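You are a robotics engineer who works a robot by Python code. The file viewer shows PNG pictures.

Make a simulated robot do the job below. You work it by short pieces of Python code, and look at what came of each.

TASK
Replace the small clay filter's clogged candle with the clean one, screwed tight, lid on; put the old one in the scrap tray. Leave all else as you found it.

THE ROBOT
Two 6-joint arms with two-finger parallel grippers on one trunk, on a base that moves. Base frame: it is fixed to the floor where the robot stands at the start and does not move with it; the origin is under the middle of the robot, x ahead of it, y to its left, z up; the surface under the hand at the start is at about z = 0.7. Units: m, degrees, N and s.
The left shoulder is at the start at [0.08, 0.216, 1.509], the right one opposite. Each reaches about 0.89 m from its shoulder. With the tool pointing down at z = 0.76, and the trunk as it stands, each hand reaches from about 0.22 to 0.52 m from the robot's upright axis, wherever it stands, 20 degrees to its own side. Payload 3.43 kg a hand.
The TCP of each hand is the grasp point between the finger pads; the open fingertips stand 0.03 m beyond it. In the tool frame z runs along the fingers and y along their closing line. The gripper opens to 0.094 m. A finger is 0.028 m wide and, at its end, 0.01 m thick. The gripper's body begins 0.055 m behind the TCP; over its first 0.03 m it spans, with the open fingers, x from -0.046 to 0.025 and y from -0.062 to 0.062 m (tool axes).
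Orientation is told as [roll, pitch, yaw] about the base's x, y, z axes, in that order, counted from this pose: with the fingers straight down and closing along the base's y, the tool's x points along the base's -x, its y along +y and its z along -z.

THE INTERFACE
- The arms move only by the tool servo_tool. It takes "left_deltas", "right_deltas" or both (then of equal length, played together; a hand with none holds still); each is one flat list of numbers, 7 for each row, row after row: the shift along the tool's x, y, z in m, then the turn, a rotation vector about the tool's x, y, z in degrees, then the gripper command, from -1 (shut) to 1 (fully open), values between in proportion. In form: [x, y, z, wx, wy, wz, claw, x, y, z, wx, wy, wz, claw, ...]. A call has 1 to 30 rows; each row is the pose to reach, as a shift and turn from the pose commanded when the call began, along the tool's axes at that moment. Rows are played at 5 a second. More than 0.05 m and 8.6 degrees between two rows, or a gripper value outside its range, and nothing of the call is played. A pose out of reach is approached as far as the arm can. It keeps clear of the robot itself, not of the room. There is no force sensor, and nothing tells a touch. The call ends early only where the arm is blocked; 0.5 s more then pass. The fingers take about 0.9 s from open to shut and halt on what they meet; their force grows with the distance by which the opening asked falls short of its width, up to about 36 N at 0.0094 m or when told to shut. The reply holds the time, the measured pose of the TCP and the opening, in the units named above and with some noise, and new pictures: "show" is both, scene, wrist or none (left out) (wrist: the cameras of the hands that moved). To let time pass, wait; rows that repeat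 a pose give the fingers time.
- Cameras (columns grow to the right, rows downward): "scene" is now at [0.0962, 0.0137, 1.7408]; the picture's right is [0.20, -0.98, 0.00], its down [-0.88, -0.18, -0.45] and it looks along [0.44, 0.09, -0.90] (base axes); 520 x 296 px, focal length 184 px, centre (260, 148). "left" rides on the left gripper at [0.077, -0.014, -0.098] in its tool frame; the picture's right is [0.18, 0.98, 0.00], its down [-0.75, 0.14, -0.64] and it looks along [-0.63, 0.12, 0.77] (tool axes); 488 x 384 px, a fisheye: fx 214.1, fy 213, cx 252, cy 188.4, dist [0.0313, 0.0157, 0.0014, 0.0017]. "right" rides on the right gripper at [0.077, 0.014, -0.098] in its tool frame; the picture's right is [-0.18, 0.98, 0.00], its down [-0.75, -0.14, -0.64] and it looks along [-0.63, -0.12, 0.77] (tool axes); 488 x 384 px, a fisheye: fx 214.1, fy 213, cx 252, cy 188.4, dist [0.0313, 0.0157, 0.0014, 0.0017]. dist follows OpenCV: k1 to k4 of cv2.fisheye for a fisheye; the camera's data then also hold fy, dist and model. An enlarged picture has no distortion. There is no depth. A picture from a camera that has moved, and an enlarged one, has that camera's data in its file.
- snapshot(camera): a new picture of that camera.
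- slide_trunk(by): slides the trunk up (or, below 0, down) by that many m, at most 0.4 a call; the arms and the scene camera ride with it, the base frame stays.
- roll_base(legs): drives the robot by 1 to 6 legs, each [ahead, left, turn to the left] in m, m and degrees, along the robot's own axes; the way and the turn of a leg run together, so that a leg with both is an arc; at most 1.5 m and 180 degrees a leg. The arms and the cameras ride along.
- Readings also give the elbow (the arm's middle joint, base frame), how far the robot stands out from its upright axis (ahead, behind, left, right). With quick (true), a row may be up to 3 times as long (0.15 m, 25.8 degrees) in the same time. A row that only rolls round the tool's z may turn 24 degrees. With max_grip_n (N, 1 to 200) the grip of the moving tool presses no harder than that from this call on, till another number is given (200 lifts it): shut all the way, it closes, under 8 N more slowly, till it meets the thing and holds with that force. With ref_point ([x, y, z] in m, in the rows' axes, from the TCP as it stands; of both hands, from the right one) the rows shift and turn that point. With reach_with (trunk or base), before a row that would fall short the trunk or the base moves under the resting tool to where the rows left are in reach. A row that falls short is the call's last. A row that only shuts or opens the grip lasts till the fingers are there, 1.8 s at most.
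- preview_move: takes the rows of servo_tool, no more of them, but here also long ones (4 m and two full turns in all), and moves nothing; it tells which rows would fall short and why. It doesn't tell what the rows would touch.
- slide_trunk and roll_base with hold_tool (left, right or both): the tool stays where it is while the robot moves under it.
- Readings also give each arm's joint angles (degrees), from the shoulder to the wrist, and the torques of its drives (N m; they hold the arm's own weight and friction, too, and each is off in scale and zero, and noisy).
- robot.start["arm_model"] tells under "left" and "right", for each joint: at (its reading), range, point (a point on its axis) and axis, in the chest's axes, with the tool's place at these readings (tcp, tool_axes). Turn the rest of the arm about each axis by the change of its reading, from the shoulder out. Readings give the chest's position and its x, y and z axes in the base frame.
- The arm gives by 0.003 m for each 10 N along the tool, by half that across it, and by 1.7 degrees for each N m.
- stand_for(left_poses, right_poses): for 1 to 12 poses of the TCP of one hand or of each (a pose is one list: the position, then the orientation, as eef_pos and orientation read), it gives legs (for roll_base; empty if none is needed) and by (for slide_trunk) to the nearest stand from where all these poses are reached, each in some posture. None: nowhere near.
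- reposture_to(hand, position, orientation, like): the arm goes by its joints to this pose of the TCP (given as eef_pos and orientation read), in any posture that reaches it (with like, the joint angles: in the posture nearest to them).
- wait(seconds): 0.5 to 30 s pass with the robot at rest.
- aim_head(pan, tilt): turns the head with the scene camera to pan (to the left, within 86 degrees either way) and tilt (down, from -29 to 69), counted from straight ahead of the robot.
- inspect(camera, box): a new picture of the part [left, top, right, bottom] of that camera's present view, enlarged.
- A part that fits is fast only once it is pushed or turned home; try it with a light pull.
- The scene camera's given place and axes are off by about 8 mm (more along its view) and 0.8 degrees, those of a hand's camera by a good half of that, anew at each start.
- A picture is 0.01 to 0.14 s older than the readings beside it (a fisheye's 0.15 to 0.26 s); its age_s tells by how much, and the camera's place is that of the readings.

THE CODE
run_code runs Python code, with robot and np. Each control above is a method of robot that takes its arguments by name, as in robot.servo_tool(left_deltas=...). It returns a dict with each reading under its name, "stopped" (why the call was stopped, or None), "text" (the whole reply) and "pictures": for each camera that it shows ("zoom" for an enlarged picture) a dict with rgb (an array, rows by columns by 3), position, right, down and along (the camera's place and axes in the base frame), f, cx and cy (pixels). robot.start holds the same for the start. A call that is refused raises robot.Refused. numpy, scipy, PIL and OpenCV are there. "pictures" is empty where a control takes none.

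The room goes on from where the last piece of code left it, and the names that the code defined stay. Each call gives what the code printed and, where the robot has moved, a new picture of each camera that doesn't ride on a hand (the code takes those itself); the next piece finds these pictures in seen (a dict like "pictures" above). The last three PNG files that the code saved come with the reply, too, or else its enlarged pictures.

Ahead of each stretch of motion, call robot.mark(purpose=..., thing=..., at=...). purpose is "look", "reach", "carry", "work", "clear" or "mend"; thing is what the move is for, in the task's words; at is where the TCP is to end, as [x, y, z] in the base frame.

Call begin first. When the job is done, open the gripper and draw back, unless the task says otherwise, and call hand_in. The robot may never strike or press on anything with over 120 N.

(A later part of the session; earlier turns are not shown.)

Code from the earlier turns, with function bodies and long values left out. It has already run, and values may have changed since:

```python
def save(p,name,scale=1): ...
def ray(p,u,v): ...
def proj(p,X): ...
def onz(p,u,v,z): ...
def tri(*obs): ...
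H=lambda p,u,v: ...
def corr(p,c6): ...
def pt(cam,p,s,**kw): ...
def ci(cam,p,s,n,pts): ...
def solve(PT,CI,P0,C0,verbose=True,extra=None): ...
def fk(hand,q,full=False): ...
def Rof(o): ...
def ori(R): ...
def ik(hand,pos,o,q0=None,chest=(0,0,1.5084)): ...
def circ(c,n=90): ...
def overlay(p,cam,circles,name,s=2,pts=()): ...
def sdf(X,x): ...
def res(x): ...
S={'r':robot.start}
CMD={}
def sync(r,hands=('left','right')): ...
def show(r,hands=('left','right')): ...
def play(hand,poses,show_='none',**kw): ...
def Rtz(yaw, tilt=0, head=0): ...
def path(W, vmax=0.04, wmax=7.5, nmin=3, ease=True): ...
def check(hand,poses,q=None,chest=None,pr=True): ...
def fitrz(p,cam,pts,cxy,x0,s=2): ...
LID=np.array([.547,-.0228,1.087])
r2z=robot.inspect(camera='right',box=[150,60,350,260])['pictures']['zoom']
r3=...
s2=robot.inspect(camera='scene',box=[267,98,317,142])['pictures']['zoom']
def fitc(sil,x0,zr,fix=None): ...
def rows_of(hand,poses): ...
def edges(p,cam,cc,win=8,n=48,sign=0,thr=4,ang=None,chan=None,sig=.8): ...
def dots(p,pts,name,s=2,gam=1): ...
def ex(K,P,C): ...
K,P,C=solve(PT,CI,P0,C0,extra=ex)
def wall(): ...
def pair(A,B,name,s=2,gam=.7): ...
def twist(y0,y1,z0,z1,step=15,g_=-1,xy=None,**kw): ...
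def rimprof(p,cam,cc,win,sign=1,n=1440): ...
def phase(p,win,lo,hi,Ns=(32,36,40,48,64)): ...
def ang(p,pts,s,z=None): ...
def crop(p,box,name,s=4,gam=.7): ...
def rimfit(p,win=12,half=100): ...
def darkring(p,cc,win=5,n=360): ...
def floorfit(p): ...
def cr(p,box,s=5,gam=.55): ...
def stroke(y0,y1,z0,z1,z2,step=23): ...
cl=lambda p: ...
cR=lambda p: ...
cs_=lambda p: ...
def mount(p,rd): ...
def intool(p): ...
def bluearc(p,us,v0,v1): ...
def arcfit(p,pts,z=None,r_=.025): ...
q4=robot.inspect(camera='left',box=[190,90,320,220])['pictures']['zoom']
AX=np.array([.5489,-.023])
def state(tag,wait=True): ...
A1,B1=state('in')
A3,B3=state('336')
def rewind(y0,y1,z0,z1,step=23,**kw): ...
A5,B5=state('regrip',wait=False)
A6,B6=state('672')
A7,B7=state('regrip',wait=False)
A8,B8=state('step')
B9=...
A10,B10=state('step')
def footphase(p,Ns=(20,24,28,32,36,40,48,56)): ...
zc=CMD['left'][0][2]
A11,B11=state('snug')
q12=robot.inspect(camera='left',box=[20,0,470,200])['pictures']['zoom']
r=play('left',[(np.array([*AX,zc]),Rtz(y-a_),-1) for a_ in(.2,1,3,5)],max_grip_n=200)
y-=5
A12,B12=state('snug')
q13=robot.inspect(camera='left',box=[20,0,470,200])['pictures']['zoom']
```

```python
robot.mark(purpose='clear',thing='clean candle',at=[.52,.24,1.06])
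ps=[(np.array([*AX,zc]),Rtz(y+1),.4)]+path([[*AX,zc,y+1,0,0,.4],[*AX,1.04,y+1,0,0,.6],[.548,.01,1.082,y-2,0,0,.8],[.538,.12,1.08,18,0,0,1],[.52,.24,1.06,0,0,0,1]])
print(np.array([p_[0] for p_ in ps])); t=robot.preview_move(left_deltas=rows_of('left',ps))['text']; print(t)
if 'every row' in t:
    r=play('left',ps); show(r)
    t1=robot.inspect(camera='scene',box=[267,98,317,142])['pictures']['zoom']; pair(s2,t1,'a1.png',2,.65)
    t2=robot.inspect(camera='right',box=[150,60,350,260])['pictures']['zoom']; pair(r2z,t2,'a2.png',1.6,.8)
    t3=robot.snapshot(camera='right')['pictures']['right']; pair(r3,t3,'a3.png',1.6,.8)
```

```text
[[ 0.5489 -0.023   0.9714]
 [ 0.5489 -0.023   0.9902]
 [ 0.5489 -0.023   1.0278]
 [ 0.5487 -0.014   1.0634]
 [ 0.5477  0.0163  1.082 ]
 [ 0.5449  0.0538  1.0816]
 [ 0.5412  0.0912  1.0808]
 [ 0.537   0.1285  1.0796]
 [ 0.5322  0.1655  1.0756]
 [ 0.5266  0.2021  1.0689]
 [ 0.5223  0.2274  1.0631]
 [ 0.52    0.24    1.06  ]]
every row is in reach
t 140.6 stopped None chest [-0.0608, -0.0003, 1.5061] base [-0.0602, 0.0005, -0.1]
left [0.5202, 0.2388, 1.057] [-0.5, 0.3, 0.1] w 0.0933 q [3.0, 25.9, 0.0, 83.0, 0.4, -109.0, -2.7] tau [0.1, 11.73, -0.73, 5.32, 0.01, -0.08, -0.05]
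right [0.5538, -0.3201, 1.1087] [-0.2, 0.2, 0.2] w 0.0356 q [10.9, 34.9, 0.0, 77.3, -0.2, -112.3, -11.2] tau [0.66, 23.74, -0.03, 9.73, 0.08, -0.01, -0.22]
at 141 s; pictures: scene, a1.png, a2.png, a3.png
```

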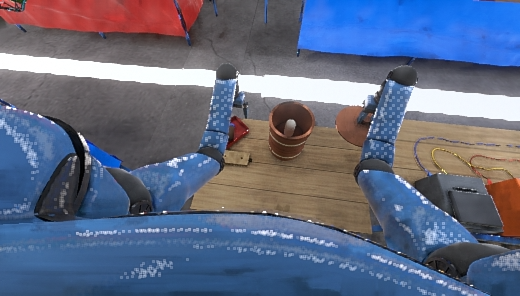

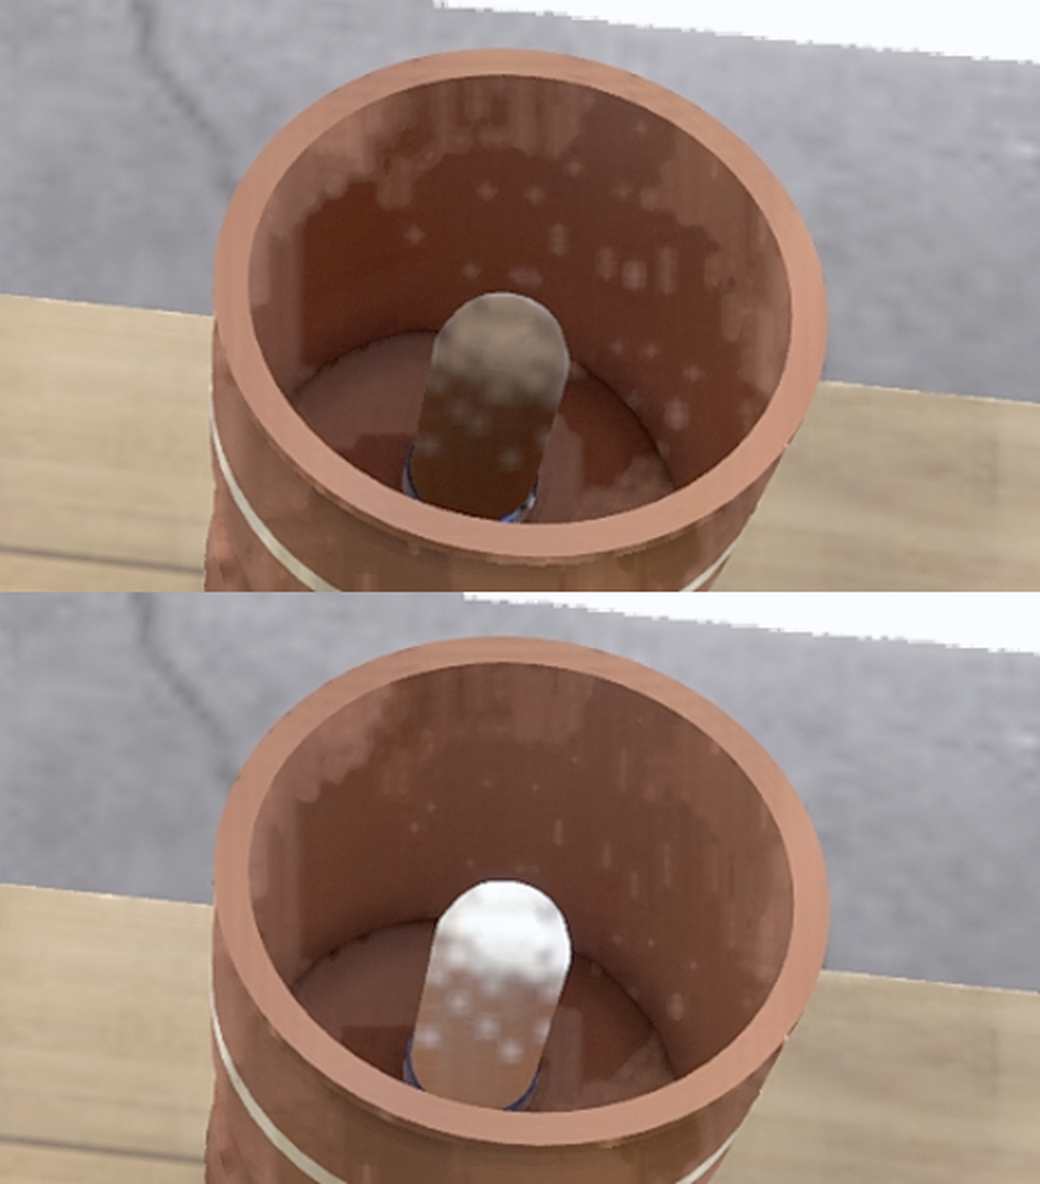

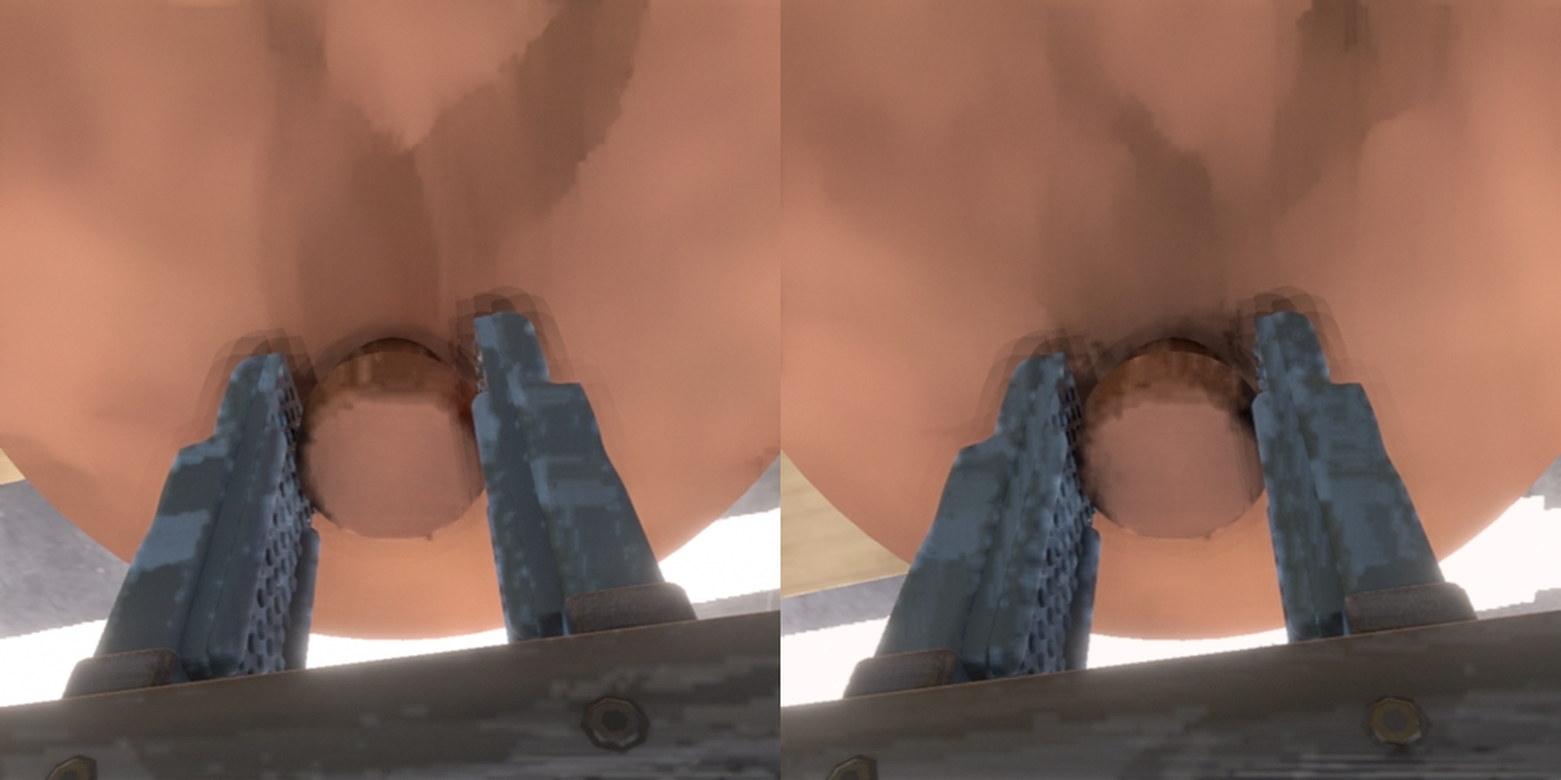

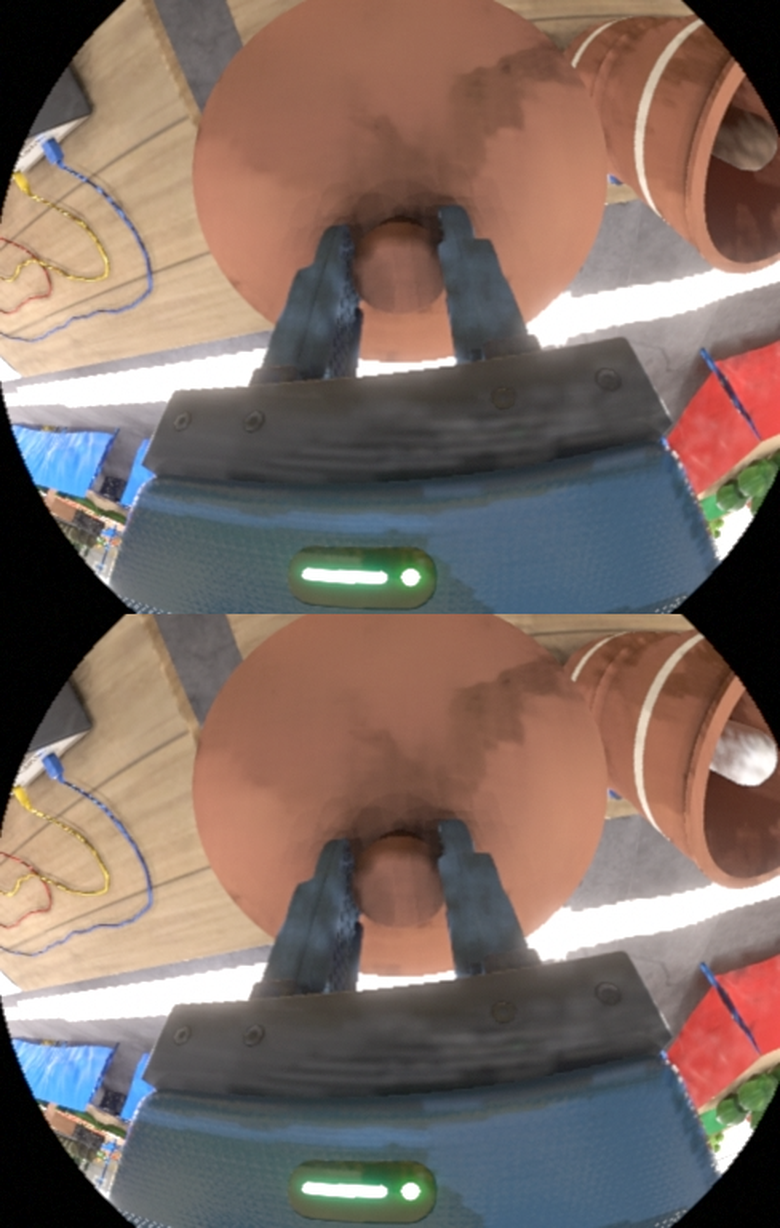

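```python
robot.mark(purpose='carry',thing='lid of the clay filter',at=[.547,-.0228,1.087])
L2=LID+[.0003,.0002,.002]
W=[[*CMD['right'][0],0,0,0,-1],[.57,-.19,1.130,0,0,0,-1],[.555,-.06,1.132,0,0,0,-1],[L2[0],L2[1],1.118,0,0,0,-1],[L2[0],L2[1],1.108,0,0,0,-1]]
ps=path(W,vmax=.028); Q=check('right',ps,pr=False); print(Q[:,5].min(),np.array([p_[0] for p_ in ps]))
t=robot.preview_move(right_deltas=rows_of('right',ps))['text']; print(t)
if 'every row' in t:
    r=play('right',ps); r=robot.wait(seconds=.5); S['r']=r; show(r,['right'])
    u1=robot.inspect(camera='left',box=[0,20,90,200])['pictures']['zoom']
    dz=r['right_eef_pos'][2]-1.0865
    overlay(u1,'left',[(C['rimo'],'lime'),(C['lid']+[0,0,dz,0],'yellow')],'a1.png')
    u2=robot.inspect(camera='scene',box=[262,98,322,150])['pictures']['zoom']; overlay(u2,'scene',[(C['rimo'],'lime'),(C['lid']+[0,0,dz,0],'yellow')],'a2.png')
```

```text
-114.2 [[ 0.5579 -0.3069  1.1129]
 [ 0.5628 -0.2806  1.1185]
 [ 0.5664 -0.2539  1.1234]
 [ 0.5688 -0.2268  1.1272]
 [ 0.5699 -0.1996  1.1296]
 [ 0.5695 -0.1722  1.1305]
 [ 0.5674 -0.1449  1.1311]
 [ 0.564  -0.1177  1.1316]
 [ 0.5599 -0.0906  1.1319]
 [ 0.5556 -0.0636  1.132 ]
 [ 0.5505 -0.037   1.1281]
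 [ 0.5473 -0.0226  1.1176]
 [ 0.5473 -0.0226  1.108 ]]
every row is in reach
t 144.1 stopped None chest [-0.0621, 0.0004, 1.5058] base [-0.0602, 0.0005, -0.1]
right [0.5461, -0.0217, 1.107] [-0.2, 0.2, 0.2] w 0.0356 q [-20.3, 37.6, 0.0, 72.0, -0.2, -109.8, 20.0] tau [0.97, 24.99, 0.08, 9.97, 0.08, 0.01, -0.23]
at 144 s; pictures: scene, a1.png, a2.png
```

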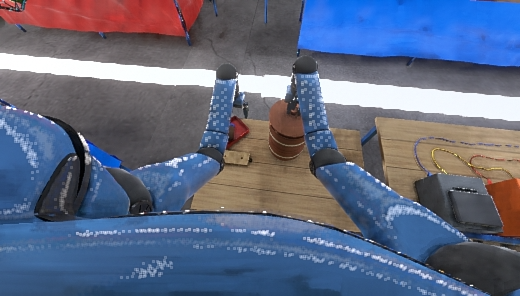

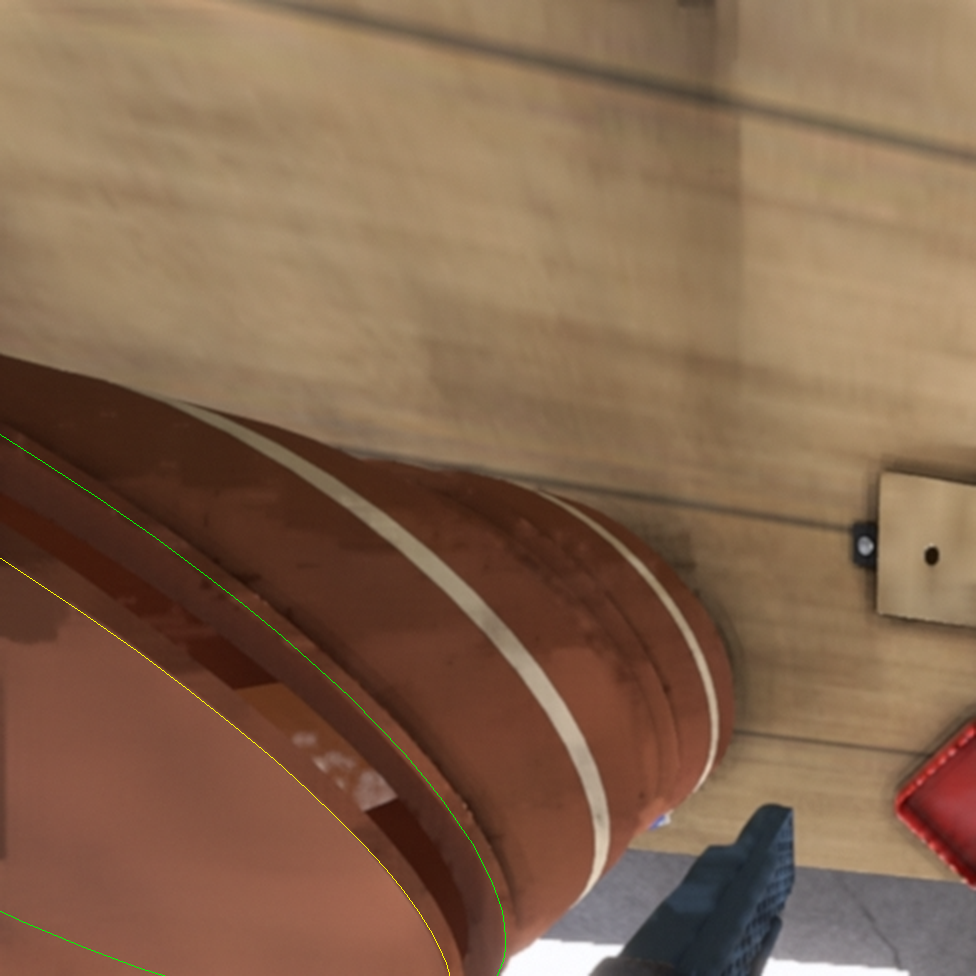

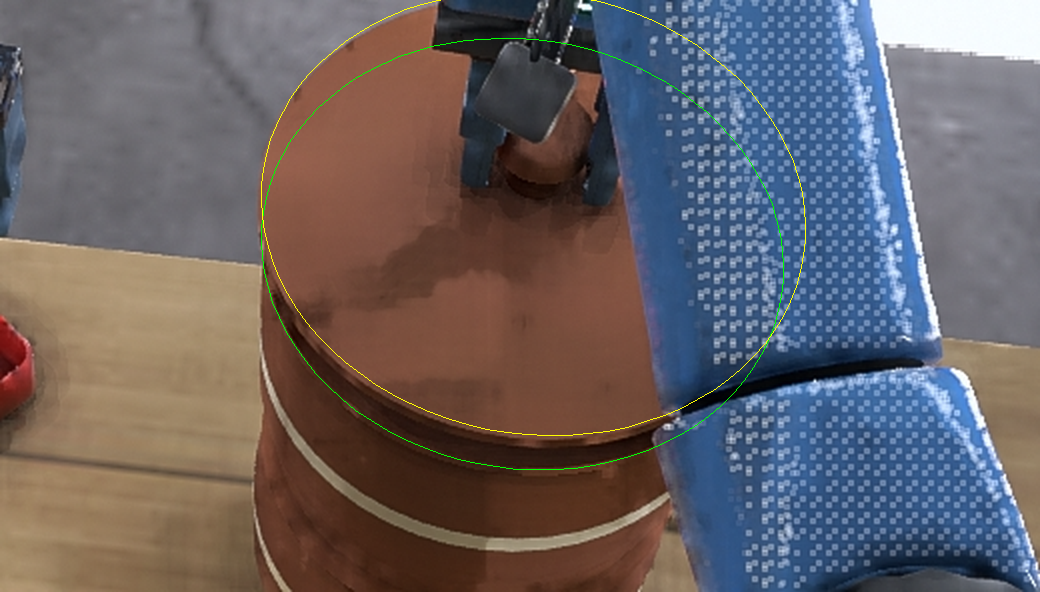

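```python
LX=L2[:2]+[.0008,-.0005]
r=play('right',[(np.array([*LX,z_]),Rtz(0),-1) for z_ in(1.104,1.098,1.093,1.089,1.0865,1.085)]); S['r']=r; show(r,['right'])
u3=robot.inspect(camera='left',box=[0,20,90,200])['pictures']['zoom']; overlay(u3,'left',[(C['lid'],'yellow')],'a1.png')
u4=robot.inspect(camera='scene',box=[262,98,322,150])['pictures']['zoom']; overlay(u4,'scene',[(C['lid'],'yellow')],'a2.png');
```

```text
t 145.8 stopped None chest [-0.0635, 0.0001, 1.5064] base [-0.0603, 0.0005, -0.1]
right [0.5465, -0.0229, 1.0876] [-0.1, 0.1, 0.2] w 0.0356 q [-20.2, 37.2, 0.0, 69.0, -0.1, -106.3, 19.9] tau [-0.27, 20.99, 0.17, 8.68, 0.28, 0.19, -0.16]
at 146 s; pictures: scene, a1.png, a2.png
```

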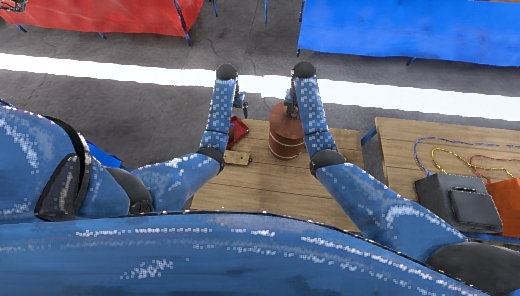

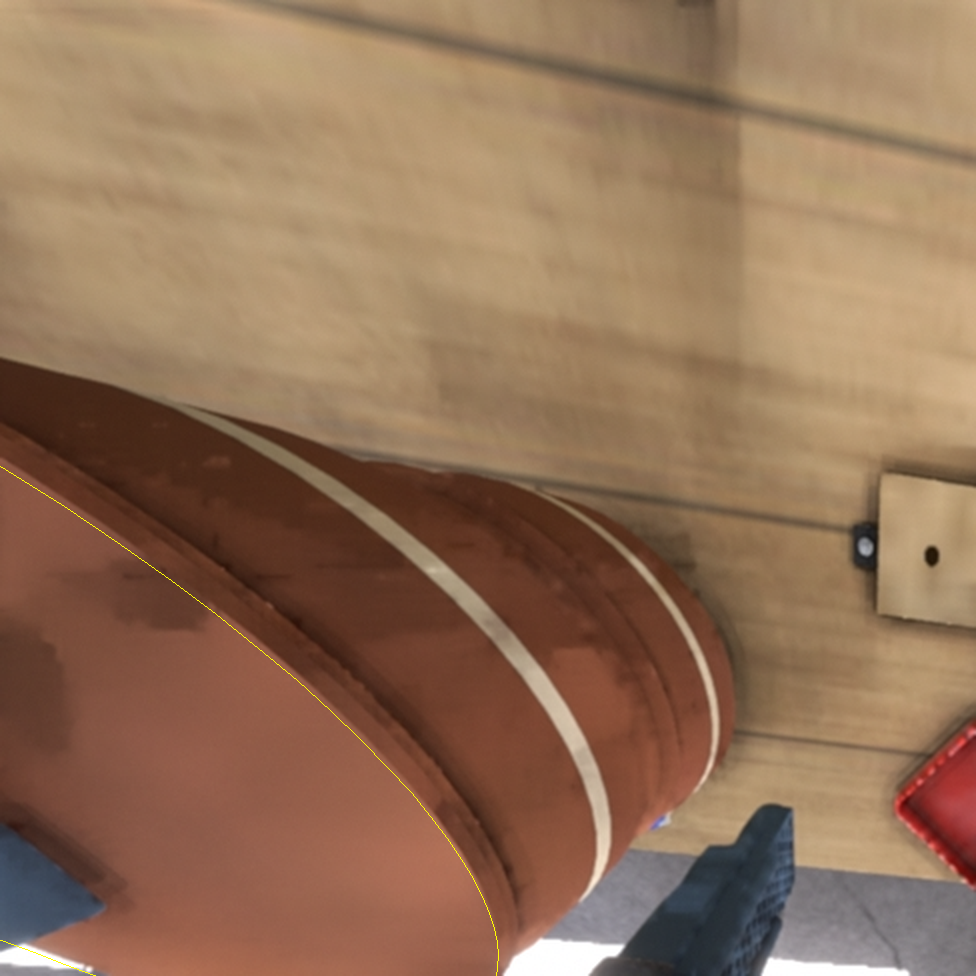

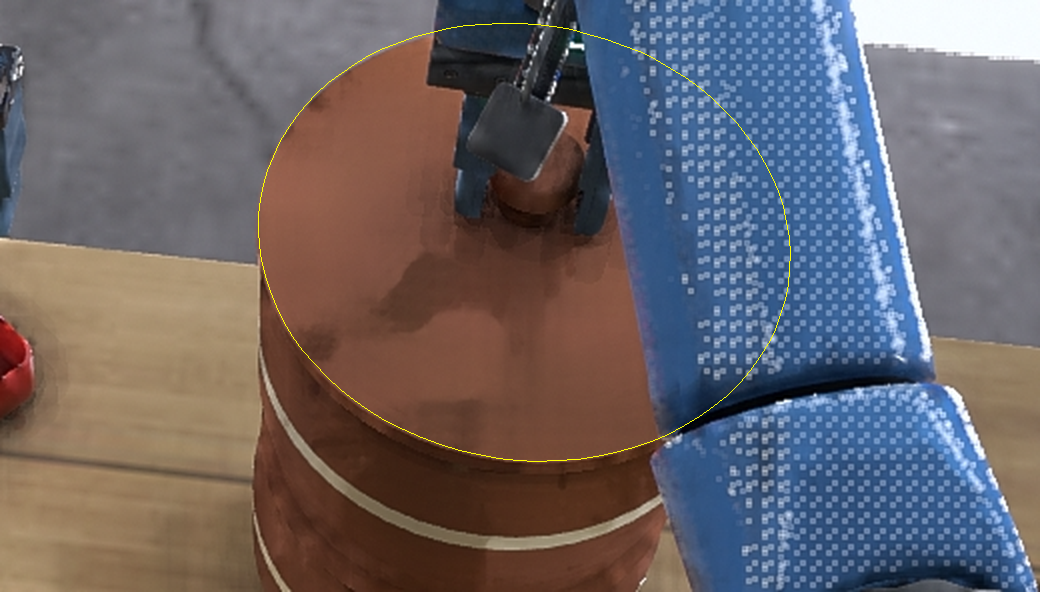

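```python
robot.mark(purpose='clear',thing='lid of the clay filter',at=[.555,-.27,1.115])
ps=[(np.array([*LX,1.0865]),Rtz(0),.4)]+path([[*LX,1.0865,0,0,0,.4],[*LX,1.122,0,0,0,.6],[.556,-.06,1.134,0,0,0,.8],[.568,-.17,1.13,0,0,0,1],[.555,-.27,1.115,0,0,0,1]],vmax=.03)
print(np.array([p_[0] for p_ in ps])); t=robot.preview_move(right_deltas=rows_of('right',ps))['text']; print(t)
if 'every row' in t:
    r=play('right',ps); show(r)
    v1=robot.inspect(camera='scene',box=[205,85,335,185])['pictures']['zoom']; overlay(v1,'scene',[],'a1.png')
    v2=robot.inspect(camera='right',box=[370,20,488,220])['pictures']['zoom']; overlay(v2,'right',[(C['lid'],'yellow'),(C['knob'],'lime')],'a2.png')
    v3=robot.snapshot(camera='left')['pictures']['left']; save(v3,'a3.png',2)
```

```text
[[ 0.5481 -0.0231  1.0865]
 [ 0.5481 -0.0231  1.1002]
 [ 0.5489 -0.0265  1.1262]
 [ 0.5546 -0.0522  1.1335]
 [ 0.559  -0.0793  1.1338]
 [ 0.563  -0.1065  1.1331]
 [ 0.5662 -0.1337  1.132 ]
 [ 0.5679 -0.1611  1.1305]
 [ 0.5675 -0.1885  1.1285]
 [ 0.5652 -0.2156  1.125 ]
 [ 0.561  -0.2423  1.1205]
 [ 0.5572 -0.2608  1.1169]
 [ 0.555  -0.27    1.115 ]]
every row is in reach
t 149.5 stopped None chest [-0.0633, 0.0006, 1.5063] base [-0.0602, 0.0005, -0.1]
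left [0.52, 0.2411, 1.0583] [-0.3, 0.2, 0.2] w 0.0933 q [3.0, 25.8, 0.0, 83.0, 0.4, -109.1, -2.7] tau [0.42, 12.05, -0.97, 5.2, -0.01, -0.07, -0.04]
right [0.5531, -0.2692, 1.1147] [0.0, -0.1, 0.1] w 0.0939 q [5.9, 33.8, 0.0, 80.1, 0.2, -113.7, -5.8] tau [0.94, 20.04, 0.11, 7.7, 0.06, 0.03, -0.22]
at 150 s; pictures: scene, a1.png, a2.png, a3.png
```

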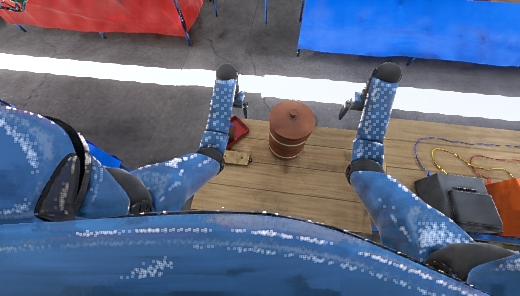

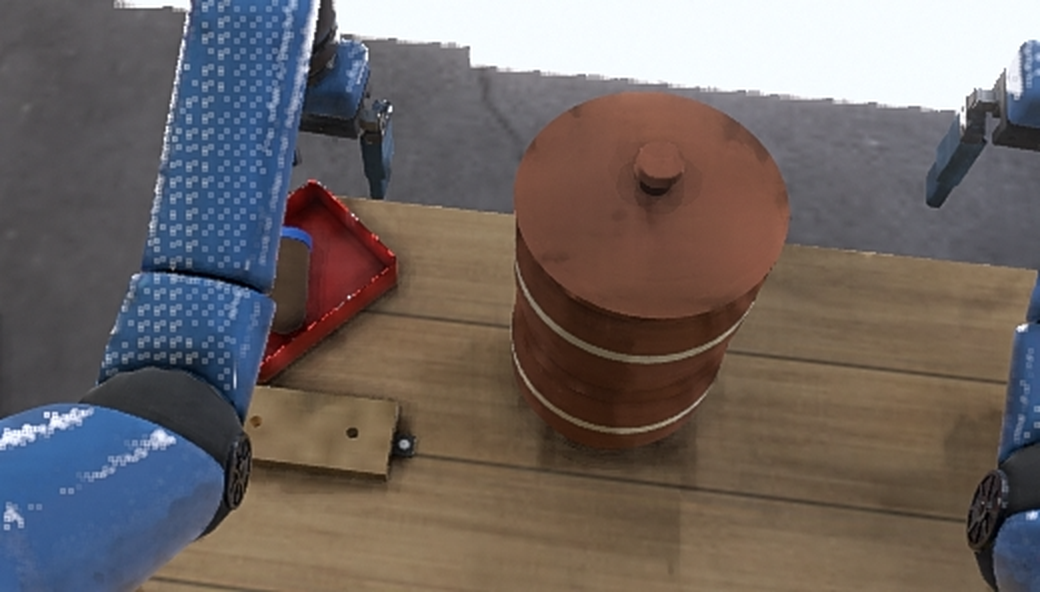

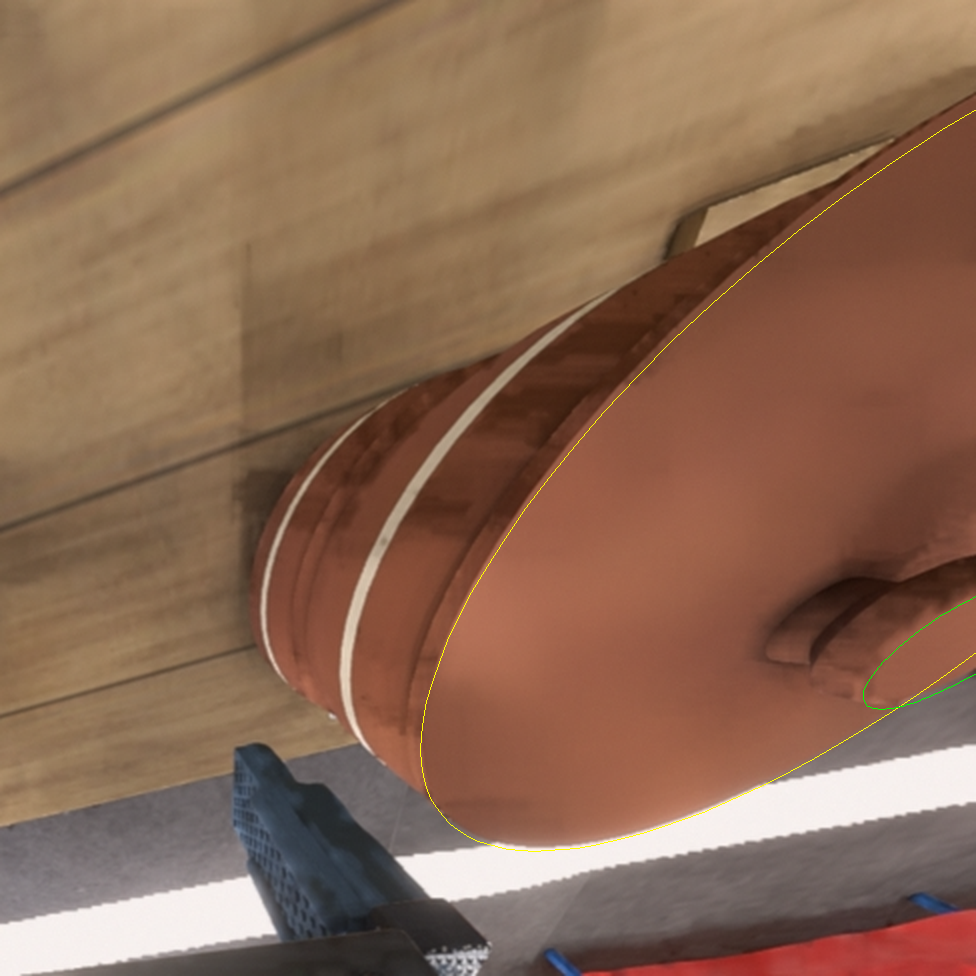

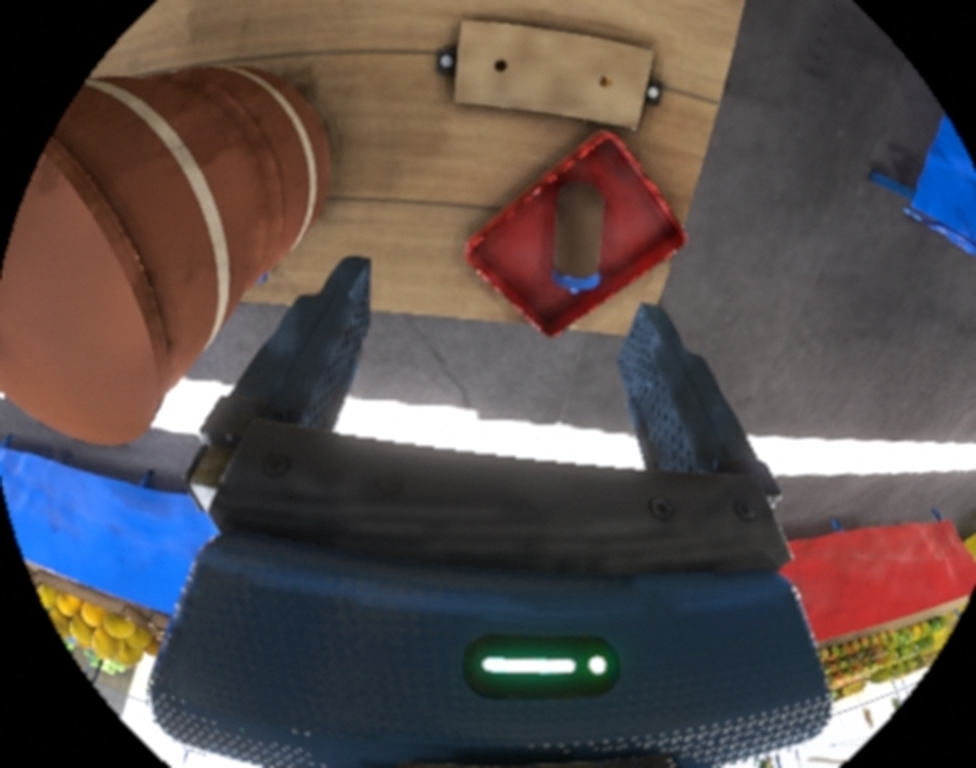

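Request:
hand_in()

```text
Handed in.
```

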